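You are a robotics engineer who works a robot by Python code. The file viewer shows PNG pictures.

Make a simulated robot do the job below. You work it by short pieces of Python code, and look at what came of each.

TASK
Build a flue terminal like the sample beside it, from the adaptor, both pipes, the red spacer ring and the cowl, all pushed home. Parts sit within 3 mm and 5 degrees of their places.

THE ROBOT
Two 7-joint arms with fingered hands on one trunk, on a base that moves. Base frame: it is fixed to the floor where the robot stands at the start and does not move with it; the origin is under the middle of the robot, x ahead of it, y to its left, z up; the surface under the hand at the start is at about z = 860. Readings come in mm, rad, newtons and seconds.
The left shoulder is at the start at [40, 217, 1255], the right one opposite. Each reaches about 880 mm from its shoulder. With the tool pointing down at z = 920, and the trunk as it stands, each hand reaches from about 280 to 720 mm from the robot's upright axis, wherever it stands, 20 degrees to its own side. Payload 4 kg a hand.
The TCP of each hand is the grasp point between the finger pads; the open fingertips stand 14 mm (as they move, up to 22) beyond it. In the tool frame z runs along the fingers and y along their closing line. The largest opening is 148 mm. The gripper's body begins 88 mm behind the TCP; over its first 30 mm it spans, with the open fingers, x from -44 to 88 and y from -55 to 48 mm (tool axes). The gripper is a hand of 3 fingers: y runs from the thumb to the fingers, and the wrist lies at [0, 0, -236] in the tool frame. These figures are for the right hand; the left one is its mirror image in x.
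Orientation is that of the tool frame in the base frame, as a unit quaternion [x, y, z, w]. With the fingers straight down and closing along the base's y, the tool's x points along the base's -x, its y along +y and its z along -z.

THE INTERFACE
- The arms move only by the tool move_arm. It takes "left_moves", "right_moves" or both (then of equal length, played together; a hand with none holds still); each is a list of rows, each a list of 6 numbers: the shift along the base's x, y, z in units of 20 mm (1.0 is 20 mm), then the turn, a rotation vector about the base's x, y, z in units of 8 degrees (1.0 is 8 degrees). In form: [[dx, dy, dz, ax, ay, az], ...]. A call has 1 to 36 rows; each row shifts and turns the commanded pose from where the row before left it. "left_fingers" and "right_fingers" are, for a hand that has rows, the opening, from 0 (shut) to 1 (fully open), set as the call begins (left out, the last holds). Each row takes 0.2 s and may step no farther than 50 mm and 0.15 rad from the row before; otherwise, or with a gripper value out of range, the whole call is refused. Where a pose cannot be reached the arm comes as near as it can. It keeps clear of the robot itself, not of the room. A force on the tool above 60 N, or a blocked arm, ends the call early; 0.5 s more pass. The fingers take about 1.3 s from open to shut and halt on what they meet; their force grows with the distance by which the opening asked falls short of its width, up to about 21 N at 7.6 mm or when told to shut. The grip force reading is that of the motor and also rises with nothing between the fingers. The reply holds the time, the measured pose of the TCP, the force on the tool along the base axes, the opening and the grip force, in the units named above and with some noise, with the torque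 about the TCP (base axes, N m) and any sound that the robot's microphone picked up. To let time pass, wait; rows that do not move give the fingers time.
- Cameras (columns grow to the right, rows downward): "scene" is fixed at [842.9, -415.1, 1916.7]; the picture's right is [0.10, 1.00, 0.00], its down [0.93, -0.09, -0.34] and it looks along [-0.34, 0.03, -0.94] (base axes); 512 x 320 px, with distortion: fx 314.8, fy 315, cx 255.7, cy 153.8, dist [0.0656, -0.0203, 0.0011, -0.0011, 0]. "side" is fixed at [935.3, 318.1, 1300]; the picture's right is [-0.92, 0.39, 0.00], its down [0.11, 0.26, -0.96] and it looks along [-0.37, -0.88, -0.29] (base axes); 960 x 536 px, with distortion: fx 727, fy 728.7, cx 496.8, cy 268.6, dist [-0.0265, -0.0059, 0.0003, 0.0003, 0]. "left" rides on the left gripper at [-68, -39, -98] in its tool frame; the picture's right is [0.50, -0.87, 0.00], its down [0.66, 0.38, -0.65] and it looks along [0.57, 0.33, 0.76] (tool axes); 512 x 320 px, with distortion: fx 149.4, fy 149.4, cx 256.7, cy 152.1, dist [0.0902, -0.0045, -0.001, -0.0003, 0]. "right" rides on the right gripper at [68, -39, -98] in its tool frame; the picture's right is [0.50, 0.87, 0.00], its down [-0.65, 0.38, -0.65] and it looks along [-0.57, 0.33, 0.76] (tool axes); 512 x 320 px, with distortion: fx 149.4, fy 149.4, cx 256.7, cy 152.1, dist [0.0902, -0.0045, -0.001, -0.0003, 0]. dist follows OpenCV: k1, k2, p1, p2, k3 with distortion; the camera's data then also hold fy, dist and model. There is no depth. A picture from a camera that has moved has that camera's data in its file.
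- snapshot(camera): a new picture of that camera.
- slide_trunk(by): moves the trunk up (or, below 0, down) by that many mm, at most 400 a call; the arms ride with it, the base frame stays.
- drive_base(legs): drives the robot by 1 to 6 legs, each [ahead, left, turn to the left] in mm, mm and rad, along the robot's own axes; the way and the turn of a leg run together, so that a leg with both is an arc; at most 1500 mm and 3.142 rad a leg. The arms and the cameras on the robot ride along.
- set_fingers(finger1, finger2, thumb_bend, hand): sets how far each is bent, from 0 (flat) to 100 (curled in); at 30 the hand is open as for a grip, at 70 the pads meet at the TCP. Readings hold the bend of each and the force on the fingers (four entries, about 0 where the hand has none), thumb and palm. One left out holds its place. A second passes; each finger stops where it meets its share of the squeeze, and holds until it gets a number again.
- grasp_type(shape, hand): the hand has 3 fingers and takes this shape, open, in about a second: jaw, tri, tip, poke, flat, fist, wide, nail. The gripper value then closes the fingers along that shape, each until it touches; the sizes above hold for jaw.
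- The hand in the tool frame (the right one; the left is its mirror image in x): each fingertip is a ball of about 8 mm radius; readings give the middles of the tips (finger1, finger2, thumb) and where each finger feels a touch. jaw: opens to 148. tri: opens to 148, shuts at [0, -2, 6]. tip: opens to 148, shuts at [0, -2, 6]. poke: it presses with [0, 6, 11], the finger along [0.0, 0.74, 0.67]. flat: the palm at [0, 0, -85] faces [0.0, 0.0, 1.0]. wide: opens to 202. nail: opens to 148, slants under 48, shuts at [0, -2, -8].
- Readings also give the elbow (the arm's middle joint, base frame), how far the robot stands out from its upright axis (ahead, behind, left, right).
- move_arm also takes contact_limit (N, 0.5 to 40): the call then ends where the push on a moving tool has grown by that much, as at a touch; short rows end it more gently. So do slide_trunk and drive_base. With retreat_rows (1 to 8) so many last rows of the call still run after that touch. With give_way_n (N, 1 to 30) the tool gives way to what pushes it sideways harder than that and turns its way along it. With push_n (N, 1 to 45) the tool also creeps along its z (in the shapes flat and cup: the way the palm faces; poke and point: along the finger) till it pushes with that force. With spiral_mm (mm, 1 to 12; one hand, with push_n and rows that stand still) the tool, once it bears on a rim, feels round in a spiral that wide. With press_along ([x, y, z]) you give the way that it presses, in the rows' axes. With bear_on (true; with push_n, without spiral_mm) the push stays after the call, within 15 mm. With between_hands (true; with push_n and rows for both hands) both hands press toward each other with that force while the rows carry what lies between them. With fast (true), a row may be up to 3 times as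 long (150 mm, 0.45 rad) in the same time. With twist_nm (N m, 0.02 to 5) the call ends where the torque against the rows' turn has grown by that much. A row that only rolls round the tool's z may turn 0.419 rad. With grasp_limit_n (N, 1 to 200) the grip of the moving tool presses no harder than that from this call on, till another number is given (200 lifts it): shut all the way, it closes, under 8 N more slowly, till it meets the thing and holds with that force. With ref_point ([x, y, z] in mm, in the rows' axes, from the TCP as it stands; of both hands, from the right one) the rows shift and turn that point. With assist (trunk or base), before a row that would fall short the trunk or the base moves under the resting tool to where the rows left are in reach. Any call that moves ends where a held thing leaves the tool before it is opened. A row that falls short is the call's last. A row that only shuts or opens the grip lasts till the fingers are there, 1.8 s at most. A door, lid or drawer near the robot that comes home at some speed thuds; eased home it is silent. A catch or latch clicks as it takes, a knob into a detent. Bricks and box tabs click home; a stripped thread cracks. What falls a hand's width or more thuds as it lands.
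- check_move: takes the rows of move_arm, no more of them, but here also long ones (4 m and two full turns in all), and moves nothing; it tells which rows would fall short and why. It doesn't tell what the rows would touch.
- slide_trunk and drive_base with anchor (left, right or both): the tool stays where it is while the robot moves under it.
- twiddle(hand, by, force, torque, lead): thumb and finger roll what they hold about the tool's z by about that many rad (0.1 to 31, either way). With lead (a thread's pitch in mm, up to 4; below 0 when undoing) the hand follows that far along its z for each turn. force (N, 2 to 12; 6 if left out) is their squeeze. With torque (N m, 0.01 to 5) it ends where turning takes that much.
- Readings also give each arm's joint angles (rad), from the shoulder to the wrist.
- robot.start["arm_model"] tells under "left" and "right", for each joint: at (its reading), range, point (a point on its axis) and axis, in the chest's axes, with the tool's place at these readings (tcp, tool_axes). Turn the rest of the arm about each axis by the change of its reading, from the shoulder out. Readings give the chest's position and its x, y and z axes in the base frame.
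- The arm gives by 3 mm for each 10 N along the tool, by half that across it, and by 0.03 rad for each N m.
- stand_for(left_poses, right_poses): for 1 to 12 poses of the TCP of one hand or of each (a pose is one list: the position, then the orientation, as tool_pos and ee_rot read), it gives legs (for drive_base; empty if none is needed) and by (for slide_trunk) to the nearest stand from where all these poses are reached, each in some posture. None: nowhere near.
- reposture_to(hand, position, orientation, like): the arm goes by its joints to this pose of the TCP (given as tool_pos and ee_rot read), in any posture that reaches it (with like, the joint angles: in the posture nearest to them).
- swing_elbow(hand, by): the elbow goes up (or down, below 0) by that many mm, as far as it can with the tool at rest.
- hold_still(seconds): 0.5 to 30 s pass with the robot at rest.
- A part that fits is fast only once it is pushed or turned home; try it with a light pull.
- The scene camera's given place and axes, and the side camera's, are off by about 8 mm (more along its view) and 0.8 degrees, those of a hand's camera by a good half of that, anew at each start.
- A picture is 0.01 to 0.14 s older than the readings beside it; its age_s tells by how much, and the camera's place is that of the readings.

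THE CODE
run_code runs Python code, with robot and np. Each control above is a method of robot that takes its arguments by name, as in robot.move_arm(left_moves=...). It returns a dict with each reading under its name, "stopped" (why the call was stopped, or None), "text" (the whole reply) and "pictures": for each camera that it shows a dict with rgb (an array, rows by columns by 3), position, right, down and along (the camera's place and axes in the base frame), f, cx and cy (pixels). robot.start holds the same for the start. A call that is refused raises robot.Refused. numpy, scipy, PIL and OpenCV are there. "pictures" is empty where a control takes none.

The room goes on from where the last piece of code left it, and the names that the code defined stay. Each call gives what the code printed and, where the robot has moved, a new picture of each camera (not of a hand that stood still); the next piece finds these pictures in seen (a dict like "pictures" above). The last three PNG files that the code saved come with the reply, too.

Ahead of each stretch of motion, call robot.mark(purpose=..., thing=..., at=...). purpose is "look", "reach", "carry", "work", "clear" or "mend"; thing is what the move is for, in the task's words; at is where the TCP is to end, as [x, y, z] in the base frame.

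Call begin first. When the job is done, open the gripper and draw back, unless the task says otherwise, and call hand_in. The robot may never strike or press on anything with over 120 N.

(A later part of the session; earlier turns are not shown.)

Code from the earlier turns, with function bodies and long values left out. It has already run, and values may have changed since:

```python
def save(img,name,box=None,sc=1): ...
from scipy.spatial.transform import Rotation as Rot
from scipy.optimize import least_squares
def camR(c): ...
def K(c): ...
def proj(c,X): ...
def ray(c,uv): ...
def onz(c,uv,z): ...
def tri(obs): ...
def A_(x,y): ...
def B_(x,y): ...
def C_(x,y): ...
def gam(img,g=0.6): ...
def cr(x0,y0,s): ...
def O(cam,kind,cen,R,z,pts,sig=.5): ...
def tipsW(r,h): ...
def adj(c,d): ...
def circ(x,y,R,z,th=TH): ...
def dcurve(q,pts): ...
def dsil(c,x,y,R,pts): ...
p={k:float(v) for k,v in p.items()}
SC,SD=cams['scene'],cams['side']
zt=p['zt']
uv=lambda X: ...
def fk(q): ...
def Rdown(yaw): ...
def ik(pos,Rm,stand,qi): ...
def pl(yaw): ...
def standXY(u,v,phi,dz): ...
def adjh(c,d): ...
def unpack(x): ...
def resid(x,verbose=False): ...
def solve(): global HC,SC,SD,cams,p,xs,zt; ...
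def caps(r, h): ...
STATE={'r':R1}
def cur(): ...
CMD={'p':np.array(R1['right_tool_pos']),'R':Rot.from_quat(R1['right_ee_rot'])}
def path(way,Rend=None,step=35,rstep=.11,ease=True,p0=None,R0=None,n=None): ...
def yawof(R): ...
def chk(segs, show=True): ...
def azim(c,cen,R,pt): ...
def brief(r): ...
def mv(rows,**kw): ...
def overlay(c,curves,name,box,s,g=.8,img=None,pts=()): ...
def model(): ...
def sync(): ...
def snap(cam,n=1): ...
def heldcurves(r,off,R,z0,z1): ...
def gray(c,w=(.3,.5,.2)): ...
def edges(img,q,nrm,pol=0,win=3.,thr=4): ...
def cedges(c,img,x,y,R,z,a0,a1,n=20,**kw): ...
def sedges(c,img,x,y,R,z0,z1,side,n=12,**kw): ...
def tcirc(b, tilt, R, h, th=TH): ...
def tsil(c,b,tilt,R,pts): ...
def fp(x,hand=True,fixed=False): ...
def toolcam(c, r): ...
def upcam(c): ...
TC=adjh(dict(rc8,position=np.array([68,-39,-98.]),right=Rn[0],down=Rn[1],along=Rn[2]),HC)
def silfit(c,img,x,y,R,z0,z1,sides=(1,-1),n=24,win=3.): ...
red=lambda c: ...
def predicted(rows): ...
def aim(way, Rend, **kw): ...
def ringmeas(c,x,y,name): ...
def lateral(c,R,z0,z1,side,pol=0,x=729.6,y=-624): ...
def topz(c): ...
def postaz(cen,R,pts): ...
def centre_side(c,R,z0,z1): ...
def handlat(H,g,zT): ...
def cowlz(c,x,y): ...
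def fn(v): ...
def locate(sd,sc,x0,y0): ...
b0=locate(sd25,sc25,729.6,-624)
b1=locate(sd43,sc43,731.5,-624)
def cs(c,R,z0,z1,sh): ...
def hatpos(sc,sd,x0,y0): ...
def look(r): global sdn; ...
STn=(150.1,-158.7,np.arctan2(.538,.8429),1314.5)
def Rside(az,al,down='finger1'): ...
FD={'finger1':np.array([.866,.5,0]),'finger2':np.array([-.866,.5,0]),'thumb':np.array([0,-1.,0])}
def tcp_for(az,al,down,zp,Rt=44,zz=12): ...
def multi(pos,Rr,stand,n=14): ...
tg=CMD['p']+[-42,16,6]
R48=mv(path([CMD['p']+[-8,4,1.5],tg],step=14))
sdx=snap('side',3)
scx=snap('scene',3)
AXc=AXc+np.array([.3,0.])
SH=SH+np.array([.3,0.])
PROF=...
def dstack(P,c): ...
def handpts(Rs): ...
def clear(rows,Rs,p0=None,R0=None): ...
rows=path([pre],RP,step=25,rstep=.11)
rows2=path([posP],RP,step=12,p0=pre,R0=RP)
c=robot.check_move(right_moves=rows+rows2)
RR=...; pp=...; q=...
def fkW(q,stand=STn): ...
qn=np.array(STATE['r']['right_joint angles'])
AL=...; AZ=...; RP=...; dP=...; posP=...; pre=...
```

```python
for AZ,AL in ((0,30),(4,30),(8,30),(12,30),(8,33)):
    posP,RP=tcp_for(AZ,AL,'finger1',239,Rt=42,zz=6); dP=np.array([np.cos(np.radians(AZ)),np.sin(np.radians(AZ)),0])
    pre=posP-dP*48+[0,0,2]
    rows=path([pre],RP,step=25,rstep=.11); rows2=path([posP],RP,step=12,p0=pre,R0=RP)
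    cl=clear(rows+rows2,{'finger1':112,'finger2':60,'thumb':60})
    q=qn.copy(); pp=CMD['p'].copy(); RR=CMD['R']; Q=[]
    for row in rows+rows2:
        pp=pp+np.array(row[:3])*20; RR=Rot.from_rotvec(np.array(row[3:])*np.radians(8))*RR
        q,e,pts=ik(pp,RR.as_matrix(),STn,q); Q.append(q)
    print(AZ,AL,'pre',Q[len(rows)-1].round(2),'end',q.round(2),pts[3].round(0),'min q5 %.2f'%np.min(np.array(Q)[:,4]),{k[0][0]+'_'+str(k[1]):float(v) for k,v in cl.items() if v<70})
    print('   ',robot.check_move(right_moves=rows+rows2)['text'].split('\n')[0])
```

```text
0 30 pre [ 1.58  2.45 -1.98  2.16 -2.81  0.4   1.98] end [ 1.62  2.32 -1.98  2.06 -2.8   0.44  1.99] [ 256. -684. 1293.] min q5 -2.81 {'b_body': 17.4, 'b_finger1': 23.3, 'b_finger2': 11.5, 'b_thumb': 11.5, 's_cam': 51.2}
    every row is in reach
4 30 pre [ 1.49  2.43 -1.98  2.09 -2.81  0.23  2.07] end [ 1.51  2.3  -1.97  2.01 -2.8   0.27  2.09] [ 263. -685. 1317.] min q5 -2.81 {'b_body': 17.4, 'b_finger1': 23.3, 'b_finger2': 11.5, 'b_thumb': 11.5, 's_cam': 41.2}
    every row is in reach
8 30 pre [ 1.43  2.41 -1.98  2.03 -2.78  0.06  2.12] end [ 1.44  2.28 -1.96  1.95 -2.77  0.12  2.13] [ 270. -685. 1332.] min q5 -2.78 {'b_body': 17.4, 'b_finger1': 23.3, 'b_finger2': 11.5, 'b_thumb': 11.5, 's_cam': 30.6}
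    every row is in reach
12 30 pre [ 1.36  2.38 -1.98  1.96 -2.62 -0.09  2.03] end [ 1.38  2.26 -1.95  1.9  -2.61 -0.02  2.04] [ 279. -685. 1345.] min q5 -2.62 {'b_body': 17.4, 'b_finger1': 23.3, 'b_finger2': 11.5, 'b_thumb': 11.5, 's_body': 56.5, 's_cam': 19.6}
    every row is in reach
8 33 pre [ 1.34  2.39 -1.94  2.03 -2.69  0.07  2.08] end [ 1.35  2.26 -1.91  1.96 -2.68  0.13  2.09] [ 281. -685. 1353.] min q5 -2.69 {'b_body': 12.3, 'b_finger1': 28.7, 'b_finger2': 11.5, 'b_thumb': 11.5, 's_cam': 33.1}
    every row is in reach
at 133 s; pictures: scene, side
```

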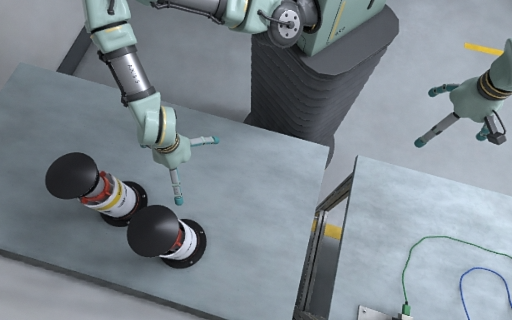

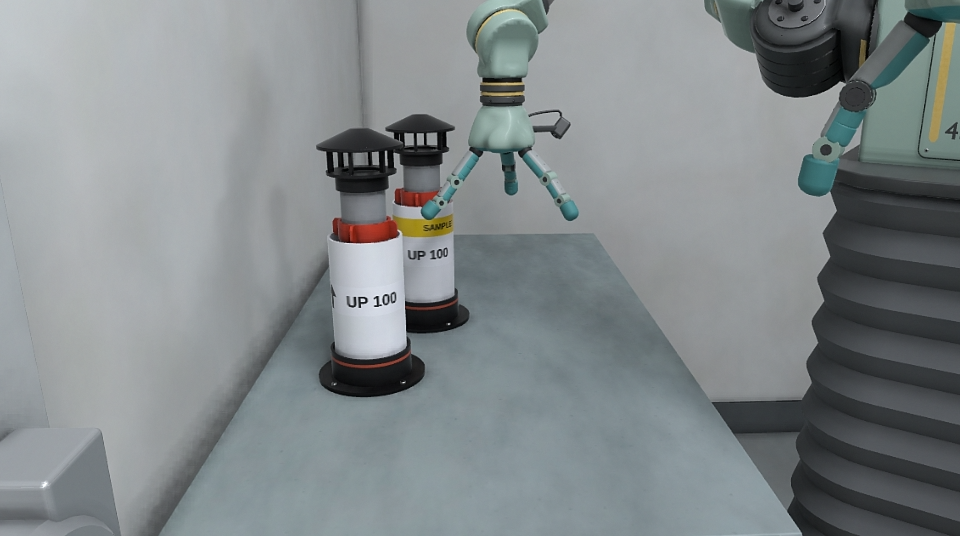

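```python
AZ,AL=0,29.5
posP,RP=tcp_for(AZ,AL,'finger1',239,Rt=42,zz=6); dP=np.array([1.,0,0])
pre=posP-dP*55+[0,0,2]
robot.mark(purpose='mend',thing='inner pipe',at=posP.tolist())
r=robot.set_fingers(finger1=0,finger2=42,thumb_bend=42,hand='right'); STATE['r']=r; brief(r); print(r['right_bend'],r['right_shape'])
sync()
rows=aim([pre],RP,step=25,rstep=.11)
print(clear(rows,{'finger1':112,'finger2':60,'thumb':60}))
R49=mv(rows)
print(R49['right_bend'], (Rot.from_quat(R49['right_ee_rot'])*RP.inv()).as_rotvec().round(4), np.array(R49['right_tool_pos'])-pre)
T=tipsW(R49,'right'); print(T-np.r_[AXc,zt])
sd49=snap('side',3); rc49=snap('right',3)
overlay(dict(SD,rgb=sd49['rgb']),[],'b.png',(295,110,595,330),4,pts=proj(SD,T))
save(gam(rc49['rgb'],.8),'a.png',None,2.5)
```

```text
stopped None | t 134.4 pos [548.4, -586.7, 1084.2] yaw -30.4 ztilt(mrad) [4.  7.2] F [-0.1, -0.5, 0.1] M [0.02, 0.01, -0.03] gap 157.8 gripF 0.1
   q [0.681, 2.33, -1.379, 2.155, -1.548, 0.988, 2.185] elbow [333.4, -636.5, 1496.9] chest [150.3, -158.9, 1314.5] ff [0.0, 0.0, 0.0, 0.1, 0.1, 0.0] tips [[97.3, 55.8, -12.3], [-74.2, 43.4, 4.3], [-0.6, -85.9, 2.8]]
   >> right_mean force: [-0.1, -0.05, 0.11]
[3.0, 26.0, 12.0] fingers
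offset [-1.74 -0.39 -1.85] every row is in reach
{('build', np.str_('body')): np.float64(69.1), ('build', np.str_('cam')): np.float64(128.2), ('build', np.str_('finger1')): np.float64(77.4), ('build', np.str_('finger2')): np.float64(25.5), ('build', np.str_('thumb')): np.float64(25.5), ('sample', np.str_('body')): np.float64(95.1), ('sample', np.str_('cam')): np.float64(57.5), ('sample', np.str_('finger1')): np.float64(129.2), ('sample', np.str_('finger2')): np.float64(154.7), ('sample', np.str_('thumb')): np.float64(81.0)}
stopped None | t 138.4 pos [660.8, -621.9, 1086.5] yaw 15.9 ztilt(mrad) [870.2   1.8] F [0.4, -0.6, -0.4] M [-0.02, 0.04, -0.01] gap 137.8 gripF 0.0
   q [1.609, 2.503, -1.972, 2.189, -2.751, 0.408, 1.888] elbow [191.4, -673.6, 1289.2] chest [149.9, -159.5, 1312.1] ff [0.0, 0.0, 0.0, 0.0, 0.0, 0.1] tips [[97.3, 55.8, -12.3], [-52.3, 29.7, 6.4], [0.2, -61.0, 5.8]]
   >> right joints allow a turn about the tool's z of: [1.571, -4.887]
[3.0, 42.0, 37.0] [0. 0. 0.] [-1.74  1.8   0.26]
[[-138.27    1.75  134.39]
 [ -51.74   53.6   249.44]
 [ -52.3   -51.2   249.3 ]]
at 138 s; pictures: scene, right, side, b.png, a.png
```

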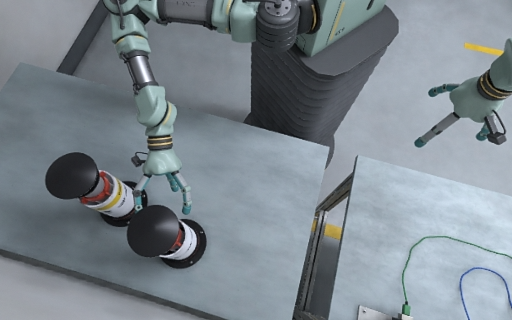

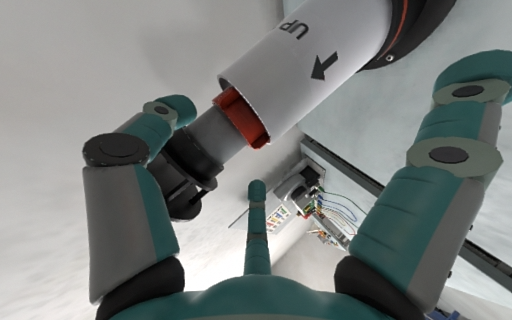

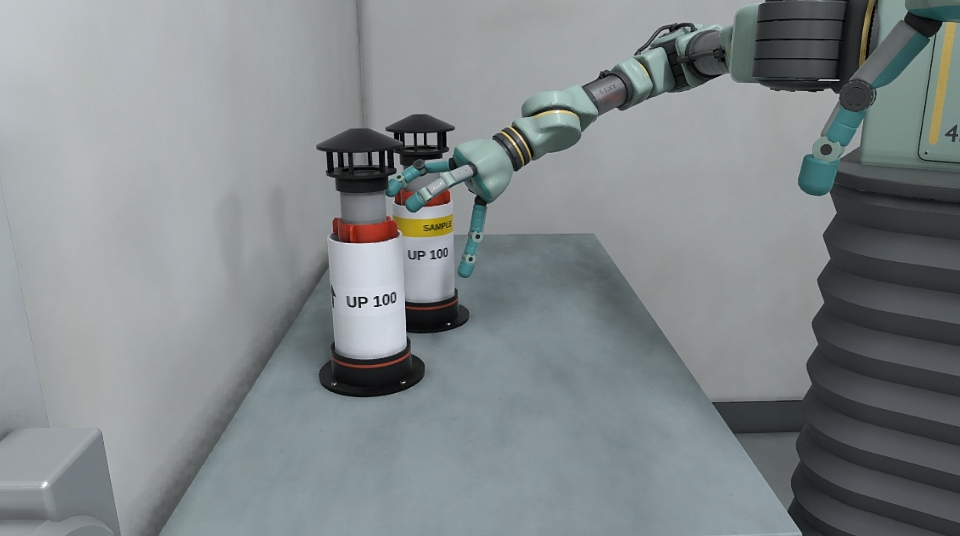

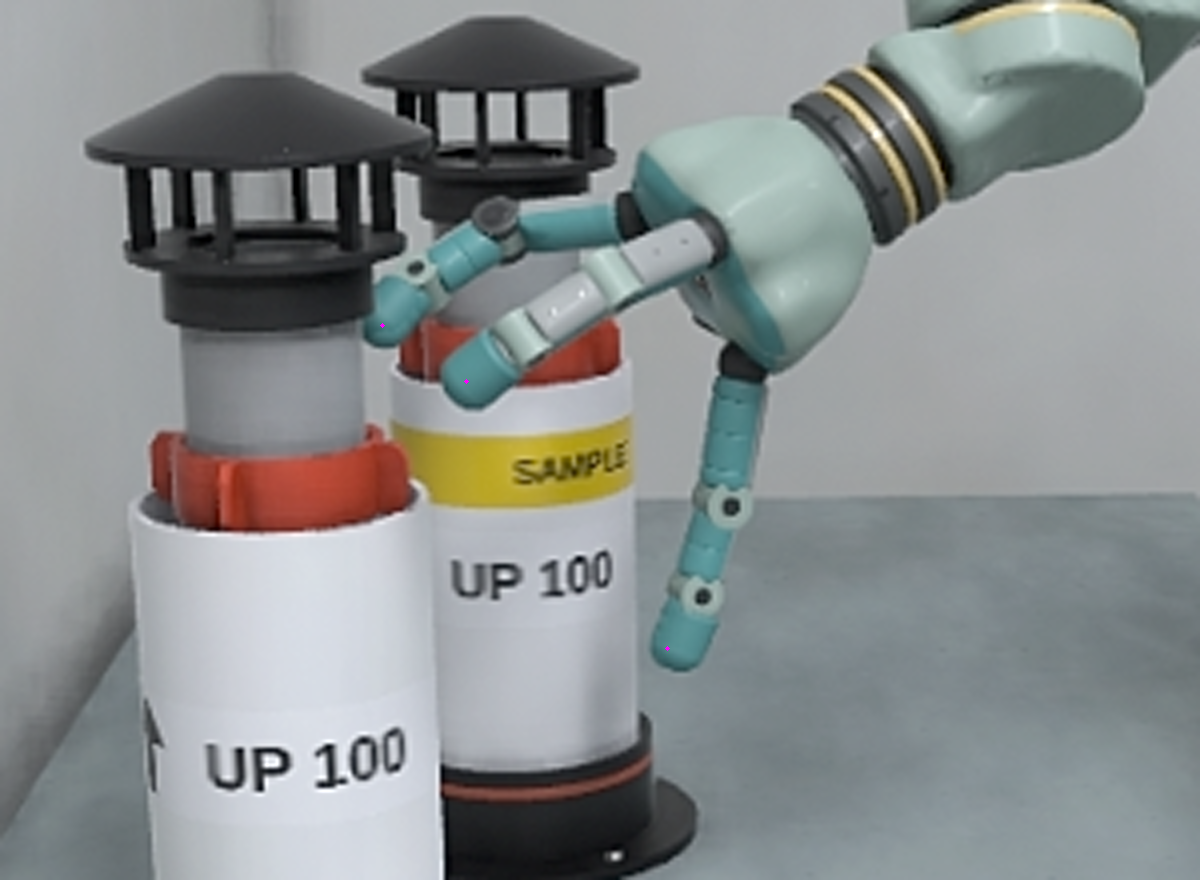

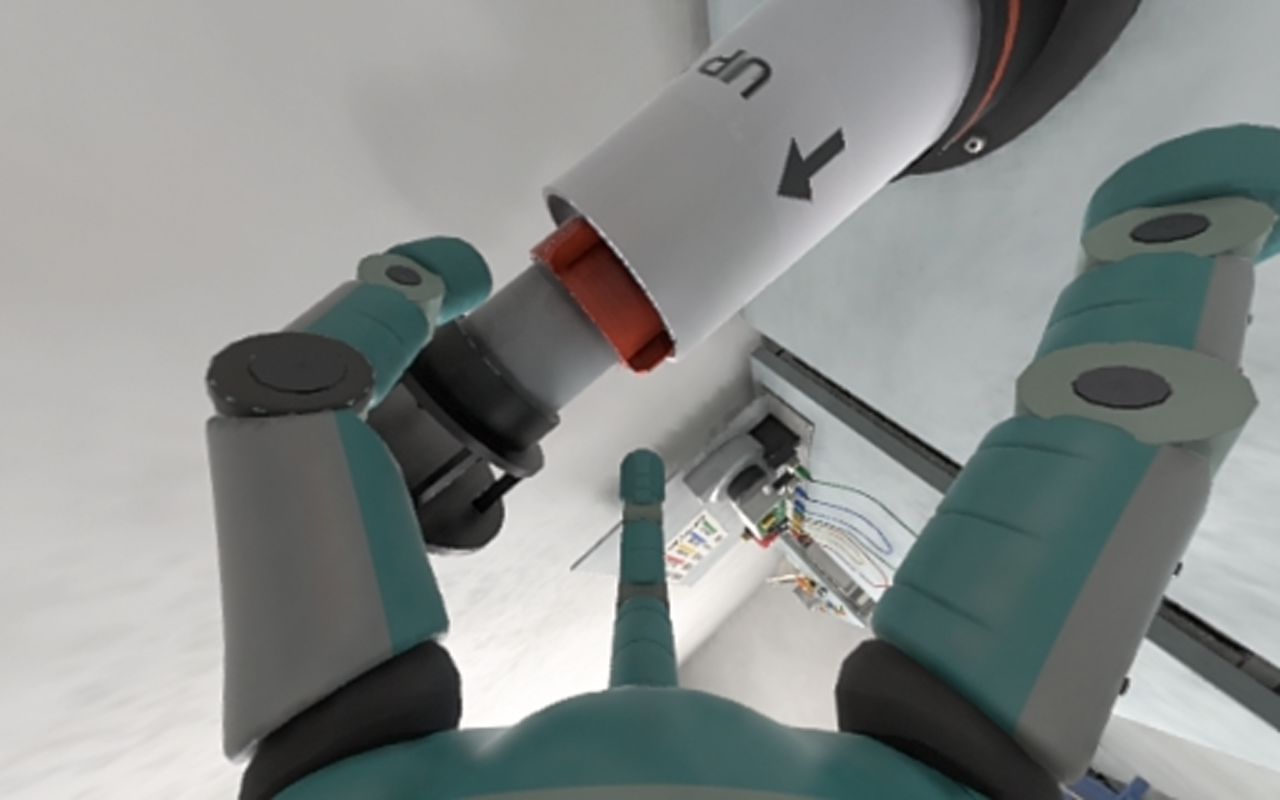

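```python
def handcam(c,r):
    Rm=Rot.from_quat(r['right_ee_rot']); d=dict(c); d['position']=Rm.apply(TC['position'])+np.array(r['right_tool_pos']); d['right'],d['down'],d['along']=Rm.apply(camR(TC)); return d
def fitaxis(rc_,r,name='a.png',inner=(229,262)):
    H=handcam(rc_,r); g=gray(rc_); x,y=AXc; dz=0
    for it in range(2):
        Eo=[sedges(H,g,x,y,50,zt+dz+60,zt+dz+195,s_,n=24,win=4-1.5*it,thr=1.2) for s_ in (1,-1)]
        Ei=[sedges(H,g,x,y,29.9,zt+dz+inner[0]+8,zt+dz+inner[1],s_,n=10,win=4-1.5*it,thr=1.5) for s_ in (1,-1)]
        w=H['position'][:2]-[x,y]; a=np.degrees(np.arctan2(w[1],w[0]))
        Er=cedges(H,red(rc_),x,y,50,zt+dz+203,a-25,a+25,14,win=4-1.5*it,thr=1.5)
        fo=least_squares(lambda v:np.r_[dsil(H,v[0],v[1],50,np.concatenate(Eo)),dcurve(proj(H,circ(v[0],v[1],48.5,zt+203+v[2])),Er)],[x,y,0],loss='soft_l1',f_scale=.3)
        x,y,dz=fo.x
    Eall=np.concatenate(Ei)
    fi=least_squares(lambda v:np.r_[dsil(H,v[0],v[1],29.9,Eall),(v-[x,y])*.05],[x,y],loss='soft_l1',f_scale=.3)
    print('outer axis - AXc',fo.x[:2]-AXc,'dz %.2f'%dz,'n',[len(e) for e in Eo],'inner',fi.x-AXc,[len(e) for e in Ei])
    cur=[circ(x,y,R_,zt+dz+z_,np.radians(np.arange(0,360,2))) for R_,z_ in ((50,203),(35.6,223.7),(34.8,266.4),(46,286.4),(56,320.4),(55.7,43),(74.6,3))]
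    overlay(H,cur,name,(130,0,470,240),3.5,pts=np.concatenate(Eo+Ei+[Er]))
    return fo.x,fi.x
fitaxis(rc49,R49)
```

```text
outer axis - AXc [0.58 1.05] dz 0.05 n [22, 24] inner [1.48 0.12] [10, 10]
at 138 s; pictures: a.png
```

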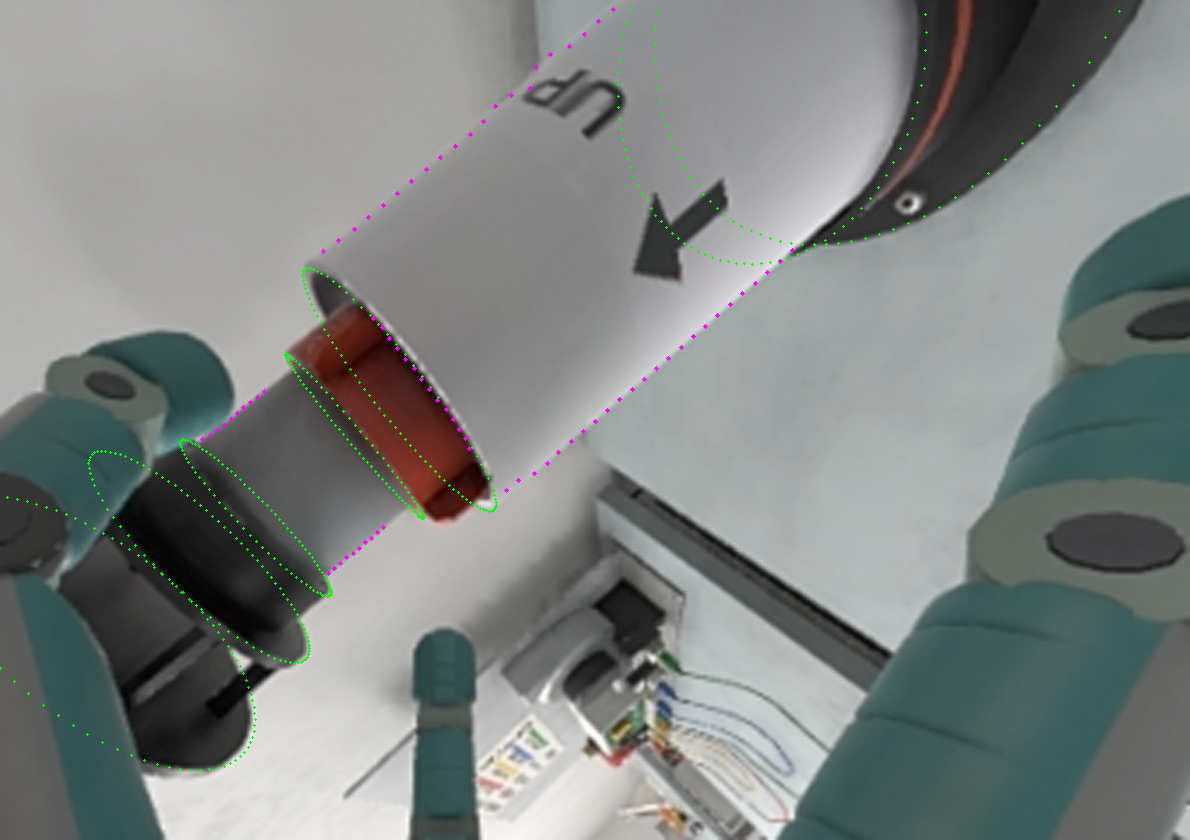

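```python
AXp=AXc+np.array([.7,.8])
tgt=posP+np.r_[AXp-AXc,0.5]
dl=tgt-np.array(R49['right_tool_pos']); print(dl)
robot.mark(purpose='mend',thing='inner pipe',at=tgt.tolist())
rows=path([CMD['p']+dl],CMD['R'],step=12)
R50=mv(rows+[[0]*6],grasp_limit_n=7.5)
T=tipsW(R50,'right'); print(T-np.r_[AXc,zt])
sd50=snap('side',3); rc50=snap('right',3)
overlay(dict(SD,rgb=sd50['rgb']),[],'b.png',(295,110,505,290),5,pts=proj(SD,T))
fo,fi=fitaxis(rc50,R50,inner=(222,240))
print('tip mid - axis',T[1:].mean(0)[:2]-fo[:2])
```

```text
[57.44 -1.   -1.76]
stopped None | t 140.3 pos [721.1, -623.0, 1085.5] yaw 15.8 ztilt(mrad) [869.5   0.4] F [0.4, -1.0, 0.5] M [0.0, 0.01, 0.0] gap 132.2 gripF 0.1
   q [1.688, 2.354, -1.967, 2.065, -2.684, 0.473, 1.817] elbow [247.3, -679.0, 1274.4] chest [149.3, -159.4, 1313.4] ff [0.1, 0.0, 0.0, 0.0, 0.0, 0.0] tips [[97.3, 55.8, -12.3], [-52.3, 29.7, 6.4], [0.1, -54.8, 4.1]]
   >> right joints allow a turn about the tool's z of: [2.094, -5.061]
[[-78.1    0.83 133.49]
 [  8.69  52.45 248.44]
 [  4.98 -46.92 246.48]]
outer axis - AXc [0.92 1.81] dz 1.16 n [24, 24] inner [1.25 0.96] [10, 10]
tip mid - axis [5.91 0.96]
at 140 s; pictures: scene, right, side, b.png, a.png
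```

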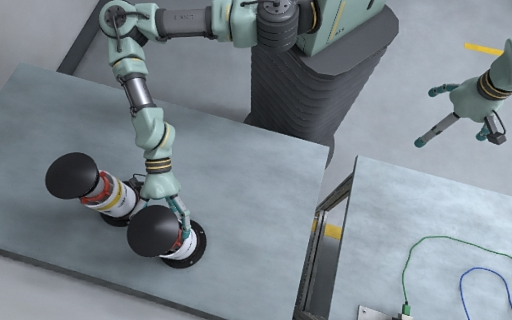

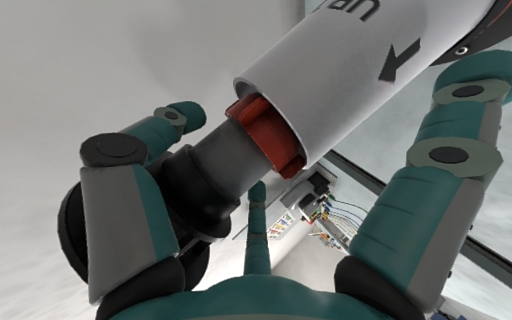

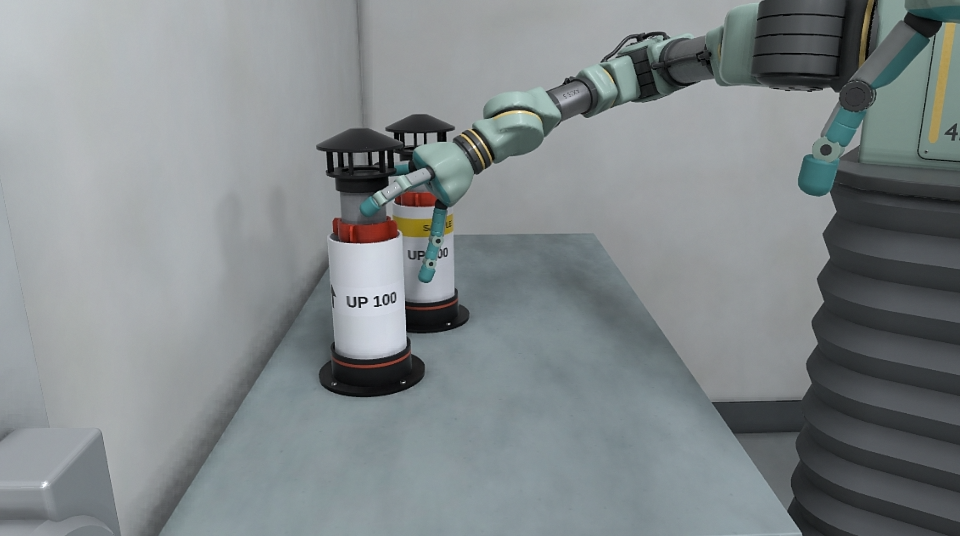

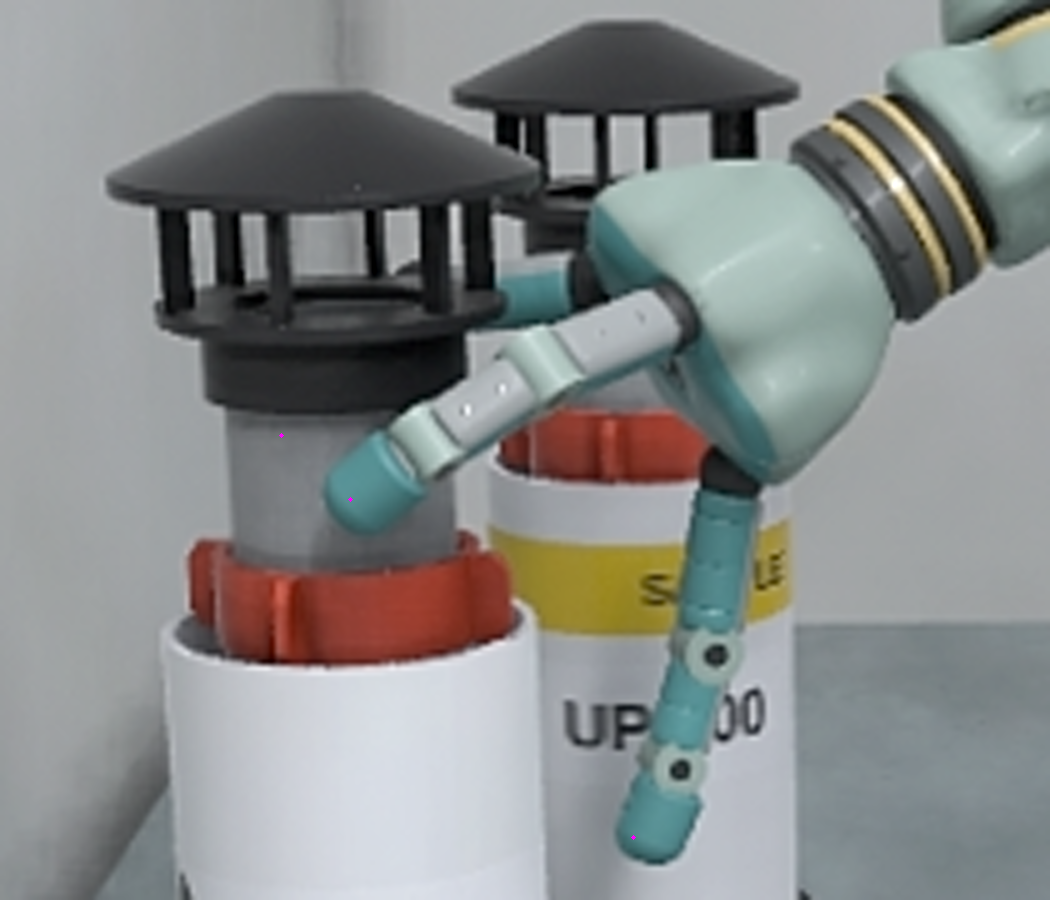

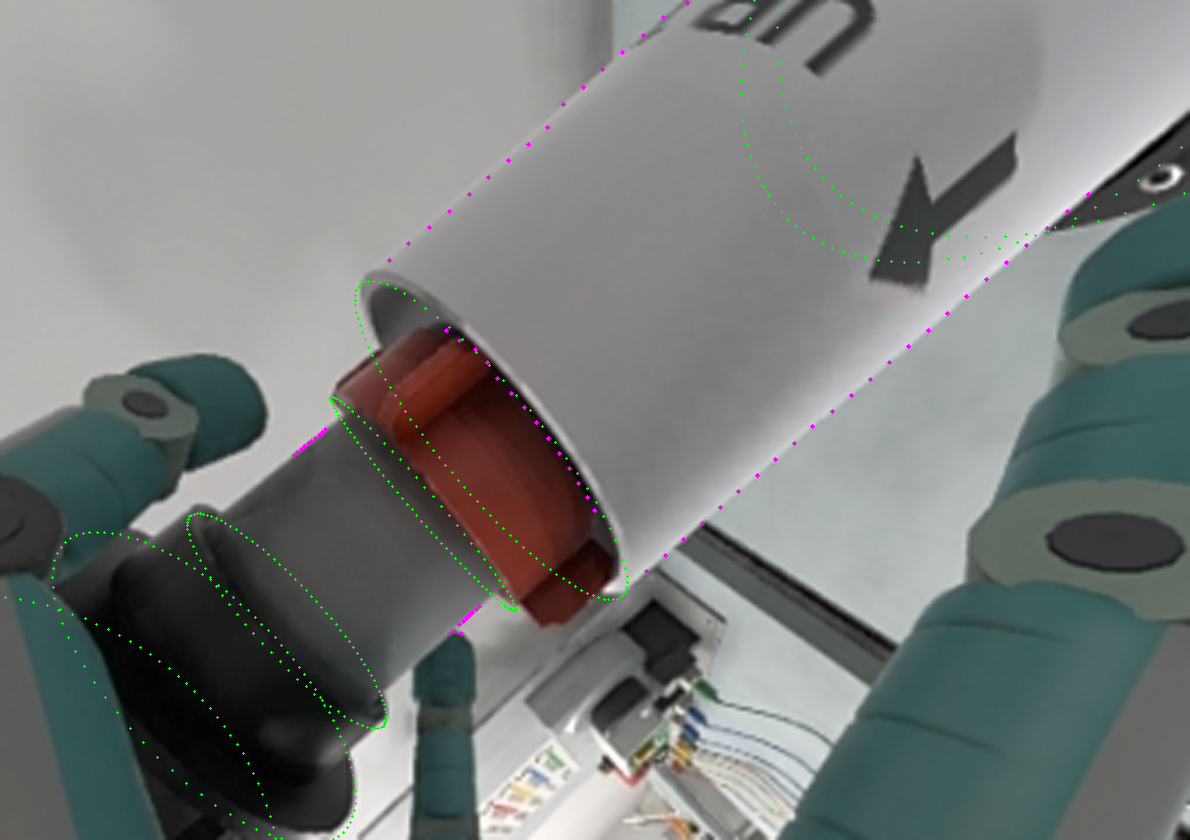

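```python
print(R50['text'])
r=robot.snapshot(camera='right'); print(r['text'])
for i in (38,39,40):
    print(i,globals()['R%d'%i]['right_bend'],globals()['R%d'%i]['right_fingertips'])
```

```text
time: 140.3
left_tool_pos: [540.5, 61.1, 1228.9]
left_ee_rot: [-0.281, 0.96, 0.0, -0.001]
left_ft_force: [0.2, 0.1, -0.3]
left_moment: [0.04, -0.03, -0.04]
left_finger_gap: 147.9
left_finger_force: 0.1
left_shape: jaw
left_bend: [30.0, 30.0, 30.0]
left_finger forces: [0.0, 0.0, 0.0, 0.0, 0.0, 0.1]
left_fingertips: [[-70.6, 41.1, 6.2], [70.8, 40.7, 6.1], [-0.2, -81.7, 5.8]]
left_joint angles: [1.874, 0.161, -1.497, 1.585, -1.97, 2.077, -0.82]
left_elbow: [340.9, 257.4, 1426.5]
right_tool_pos: [721.1, -623.0, 1085.5]
right_ee_rot: [-0.222, 0.835, -0.129, 0.486]
right_ft_force: [0.4, -1.0, 0.5]
right_moment: [0.0, 0.01, 0.0]
right_finger_gap: 132.2
right_finger_force: 0.1
right_shape: fingers
right_bend: [3.0, 42.0, 41.0]
right_finger forces: [0.1, 0.0, 0.0, 0.0, 0.0, 0.0]
right_fingertips: [[97.3, 55.8, -12.3], [-52.3, 29.7, 6.4], [0.1, -54.8, 4.1]]
right_joint angles: [1.688, 2.354, -1.967, 2.065, -2.684, 0.473, 1.817]
right_elbow: [247.3, -679.0, 1274.4]
right joints allow a turn about the tool's z of: [2.094, -5.061]
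trunk travel left (down, up): [-485.0, 21.0]
robot x, y, heading: [145.8, -159.3, 0.571]
stands out: [547.0, 276.0, 300.0, 762.0]
chest position: [149.3, -159.4, 1313.4]
chest axes: [[0.8429, 0.538, -0.0024], [-0.538, 0.8429, 0.0023], [0.0032, -0.0006, 1.0]]
taken
38 [42.0, 43.0, 42.0] [[52.0, 29.2, 5.9], [-51.5, 28.0, 6.0], [-0.3, -62.5, 5.5]]
39 [7.0, 7.0, 21.0] [[93.3, 54.6, -9.8], [-92.7, 54.7, -9.7], [0.5, -105.5, -9.3]]
40 [4.0, 6.0, 0.0] [[95.7, 55.5, -11.8], [-93.7, 54.2, -10.9], [0.0, -108.9, -14.1]]
at 140 s; pictures: none, as the robot has not moved
```

```python
robot.mark(purpose='mend',thing='inner pipe',at=R50['right_tool_pos'])
R51=robot.set_fingers(finger2=49.5,thumb_bend=46,hand='right'); STATE['r']=R51; brief(R51); print(R51['right_bend'])
def state(r,box=(295,150,445,270)):
    global sdn,rcn
    T=tipsW(r,'right'); sdn=snap('side',3); rcn=snap('right',3)
    fo,fi=fitaxis(rcn,r,inner=(220,234))
    print('tips rel outer axis',(T[1:]-np.r_[fo[:2],zt+fo[2]]).round(1).tolist(),'touch',r.get('right_touch'))
    print('outer',cs(sdn,50,zt+160,zt+195,SH),'collar',cs(sdn,34.8,zt+271,zt+282,SH),'collar z %.2f'%cowlz(sdn,729.6+SH[0],-624+SH[1])); ringmeas(sdn,729.6+SH[0],-624+SH[1],'ring')
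    overlay(dict(SD,rgb=sdn['rgb']),[],'b.png',box,7,pts=proj(SD,T))
state(R51)
```

```text
stopped None | t 141.7 pos [721.3, -623.0, 1085.5] yaw 15.8 ztilt(mrad) [869.5   0.4] F [0.2, 0.1, -0.3] M [-0.03, 0.0, -0.01] gap 127.5 gripF 0.0
   q [1.688, 2.353, -1.969, 2.065, -2.686, 0.473, 1.817] elbow [247.3, -679.0, 1274.4] chest [149.2, -159.4, 1313.4] ff [0.0, 0.1, 0.0, 0.0, 0.0, 0.0] tips [[97.3, 55.8, -12.3], [-41.0, 24.3, 6.2], [0.1, -47.2, 3.1]]
   >> right_mean force: [-0.11, -0.13, -0.23]
[3.0, 49.0, 44.0]
outer axis - AXc [0.9  1.75] dz 1.12 n [24, 24] inner [1.4  0.97] [10, 10]
tips rel outer axis [[4.3, 40.4, 241.2], [1.5, -42.1, 242.6]] touch None
outer -0.03 collar 0.03 collar z 266.09
ring ring top 225.08 rim 203.02 diff 22.05
at 142 s; pictures: scene, right, side, a.png, b.png
```

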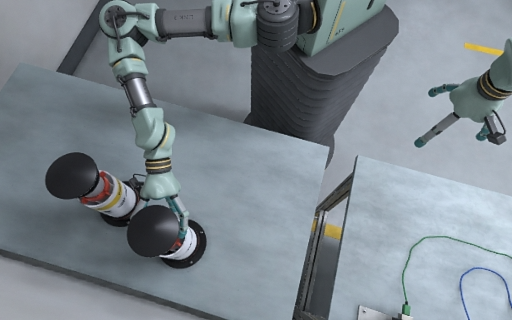

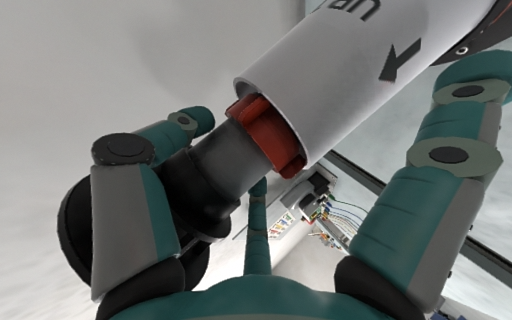

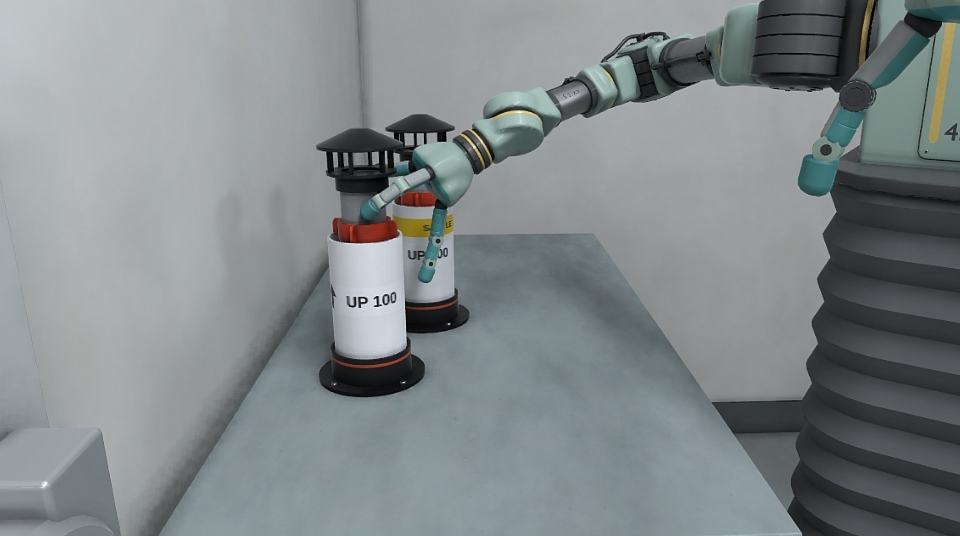

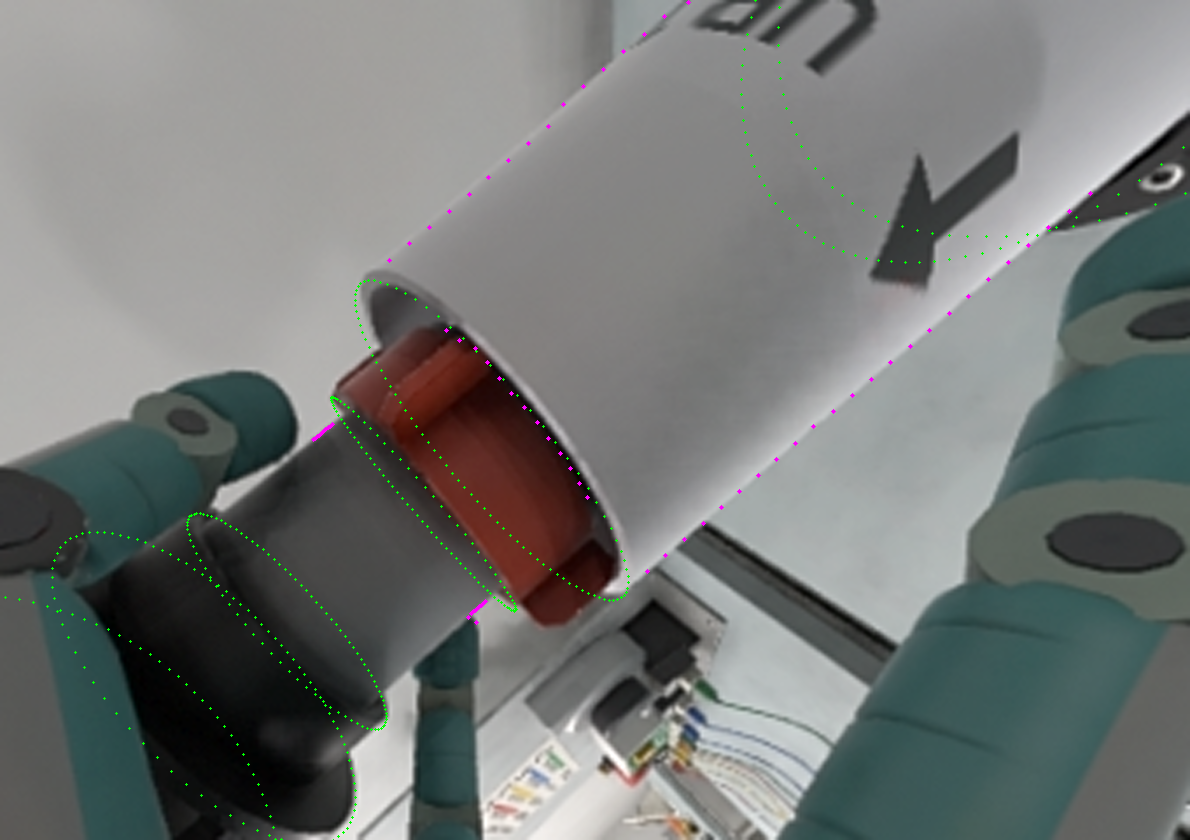

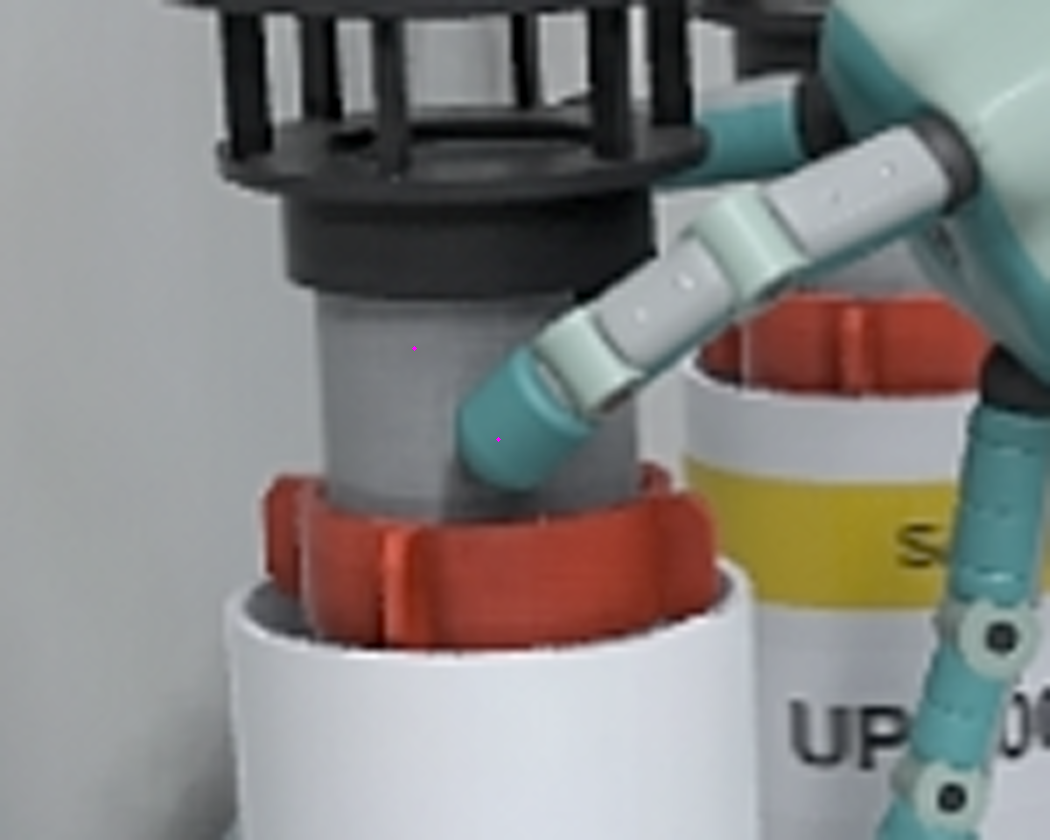

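```python
R52=robot.set_fingers(finger2=62,thumb_bend=60,hand='right'); STATE['r']=R52; brief(R52); print(R52['right_bend'])
state(R52)
```

```text
stopped None | t 143.0 pos [718.9, -624.7, 1086.5] yaw 15.9 ztilt(mrad) [870.6   2. ] F [0.6, -1.3, 2.6] M [-0.03, -0.06, 0.0] gap 119.2 gripF 4.1
   q [1.688, 2.354, -1.967, 2.065, -2.686, 0.475, 1.817] elbow [247.3, -679.0, 1274.4] chest [148.6, -160.3, 1314.3] ff [0.1, 3.2, 0.0, 0.1, 5.3, 0.0] tips [[97.3, 55.8, -12.3], [-38.1, 24.4, 8.7], [0.8, -35.9, 5.2]]
   >> right_mean force: [-0.16, -0.8, 1.19]
   >> right_touch: [-, [-34.8, 18.7, 7.3], [-3.5, -31.3, 5.4]]
[3.0, 50.0, 54.0]
outer axis - AXc [-1.    1.25] dz 1.90 n [23, 24] inner [-3.18  1.43] [10, 10]
tips rel outer axis [[4.6, 37.9, 238.0], [-0.2, -33.8, 236.4]] touch [None, [-34.8, 18.7, 7.3], [-3.5, -31.3, 5.4]]
outer -0.03 collar 2.07 collar z 264.27
ring ring top 224.24 rim 203.03 diff 21.21
at 143 s; pictures: scene, right, side, a.png, b.png
```

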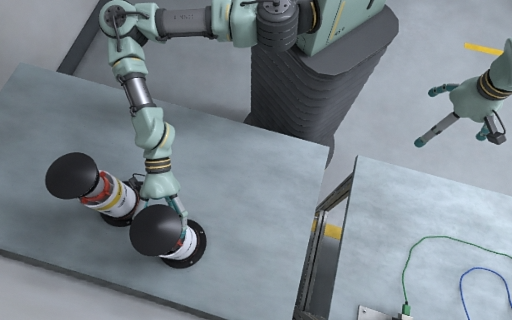

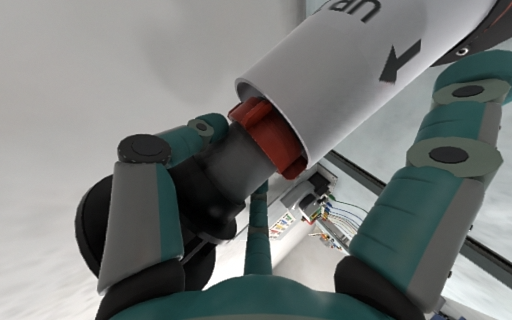

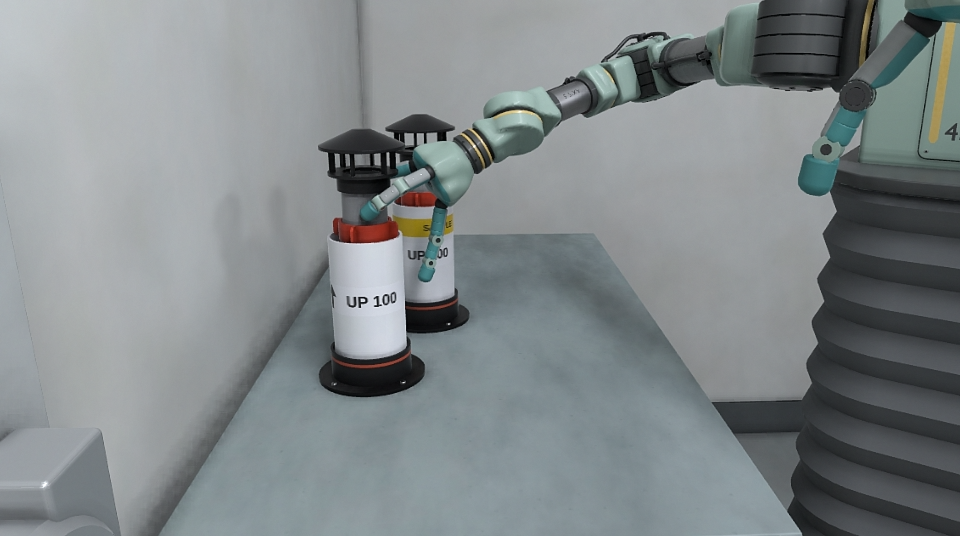

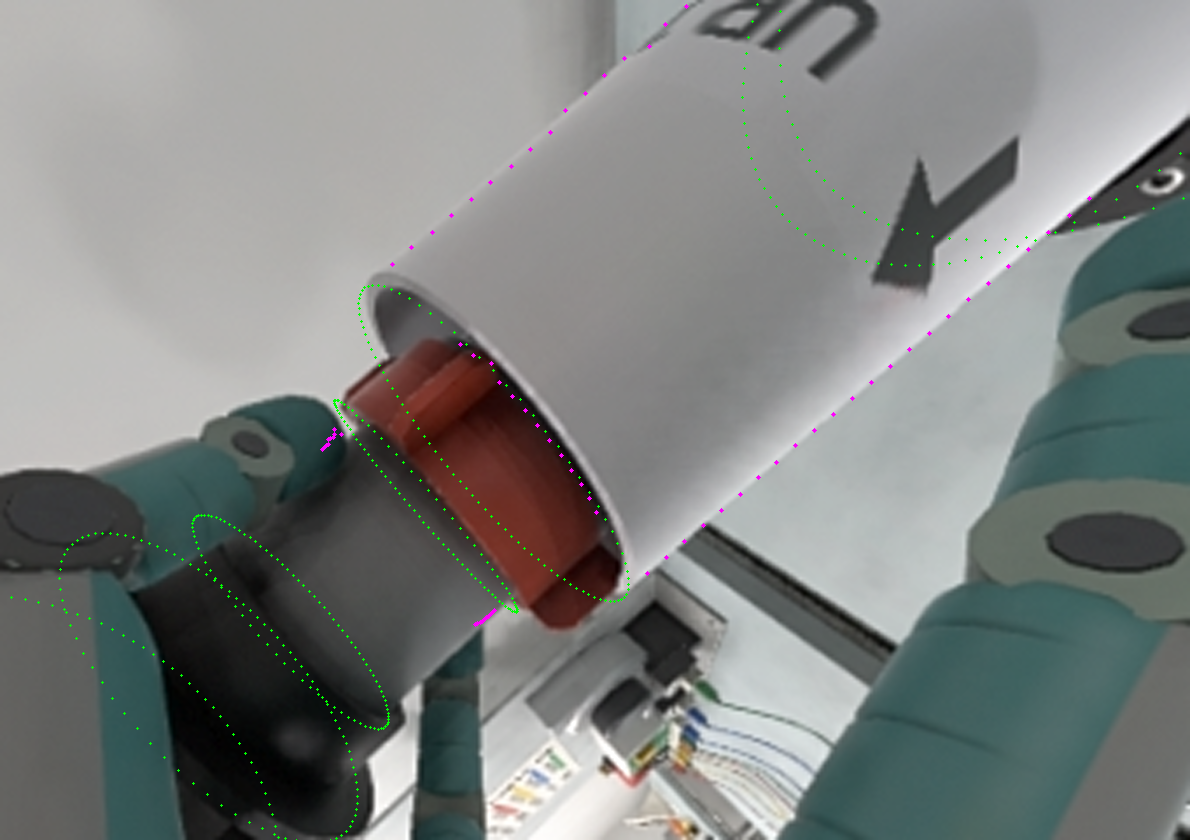

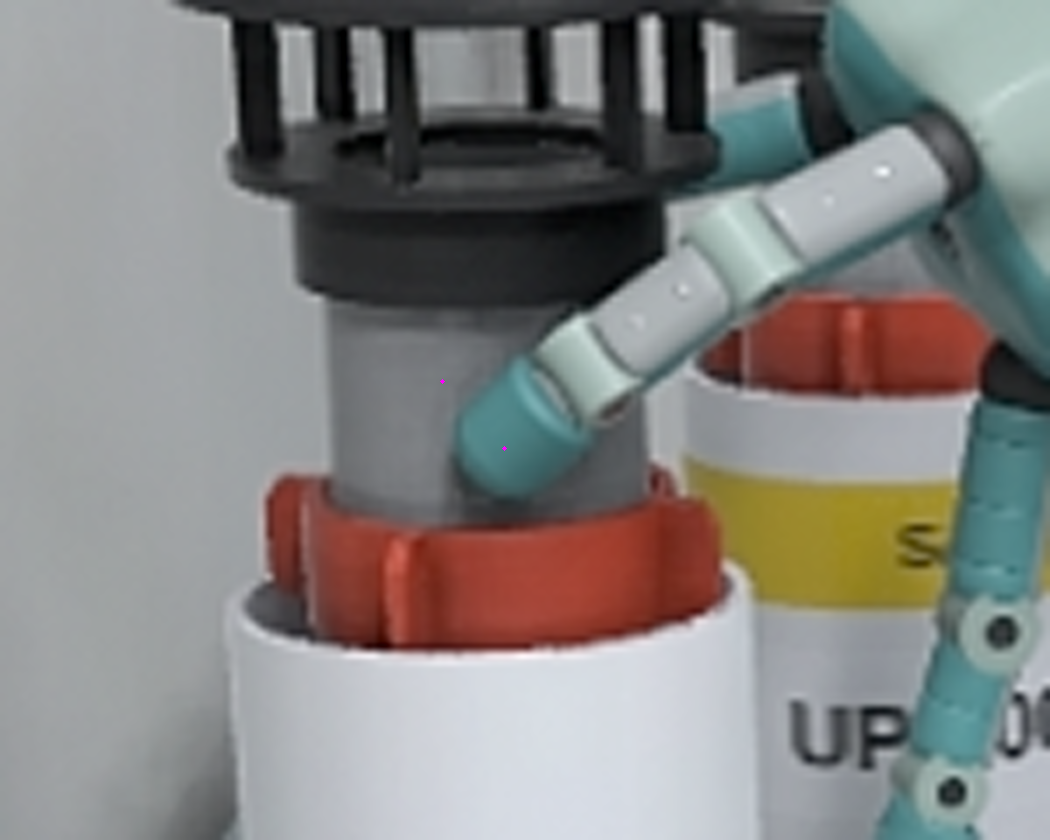

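```python
R53=robot.hold_still(seconds=0.6); STATE['r']=R53; brief(R53); print(R53['right_bend'])
state(R53)
```

```text
stopped None | t 143.6 pos [718.9, -624.8, 1086.5] yaw 15.9 ztilt(mrad) [870.6   2. ] F [-0.2, -2.4, 1.8] M [0.0, -0.02, -0.06] gap 119.2 gripF 3.9
   q [1.688, 2.354, -1.967, 2.065, -2.688, 0.475, 1.817] elbow [247.3, -679.0, 1274.4] chest [148.6, -160.3, 1314.3] ff [0.1, 3.4, 0.0, 0.1, 5.9, 0.0] tips [[97.3, 55.8, -12.3], [-38.1, 24.4, 8.7], [-0.1, -34.3, 4.7]]
   >> right_mean force: [-0.27, -2.5, 3.08]
   >> right_touch: [-, [-34.8, 19.2, 7.0], [-2.4, -29.9, 4.8]]
[3.0, 50.0, 54.0]
outer axis - AXc [-1.03  1.33] dz 1.88 n [23, 24] inner [-4.89 -0.14] [10, 10]
tips rel outer axis [[4.6, 37.7, 238.0], [-0.6, -32.1, 236.7]] touch [None, [-34.8, 19.2, 7.0], [-2.4, -29.9, 4.8]]
outer -0.03 collar 2.19 collar z 264.39
ring ring top 224.42 rim 203.02 diff 21.40
at 144 s; pictures: scene, side, a.png, b.png
```

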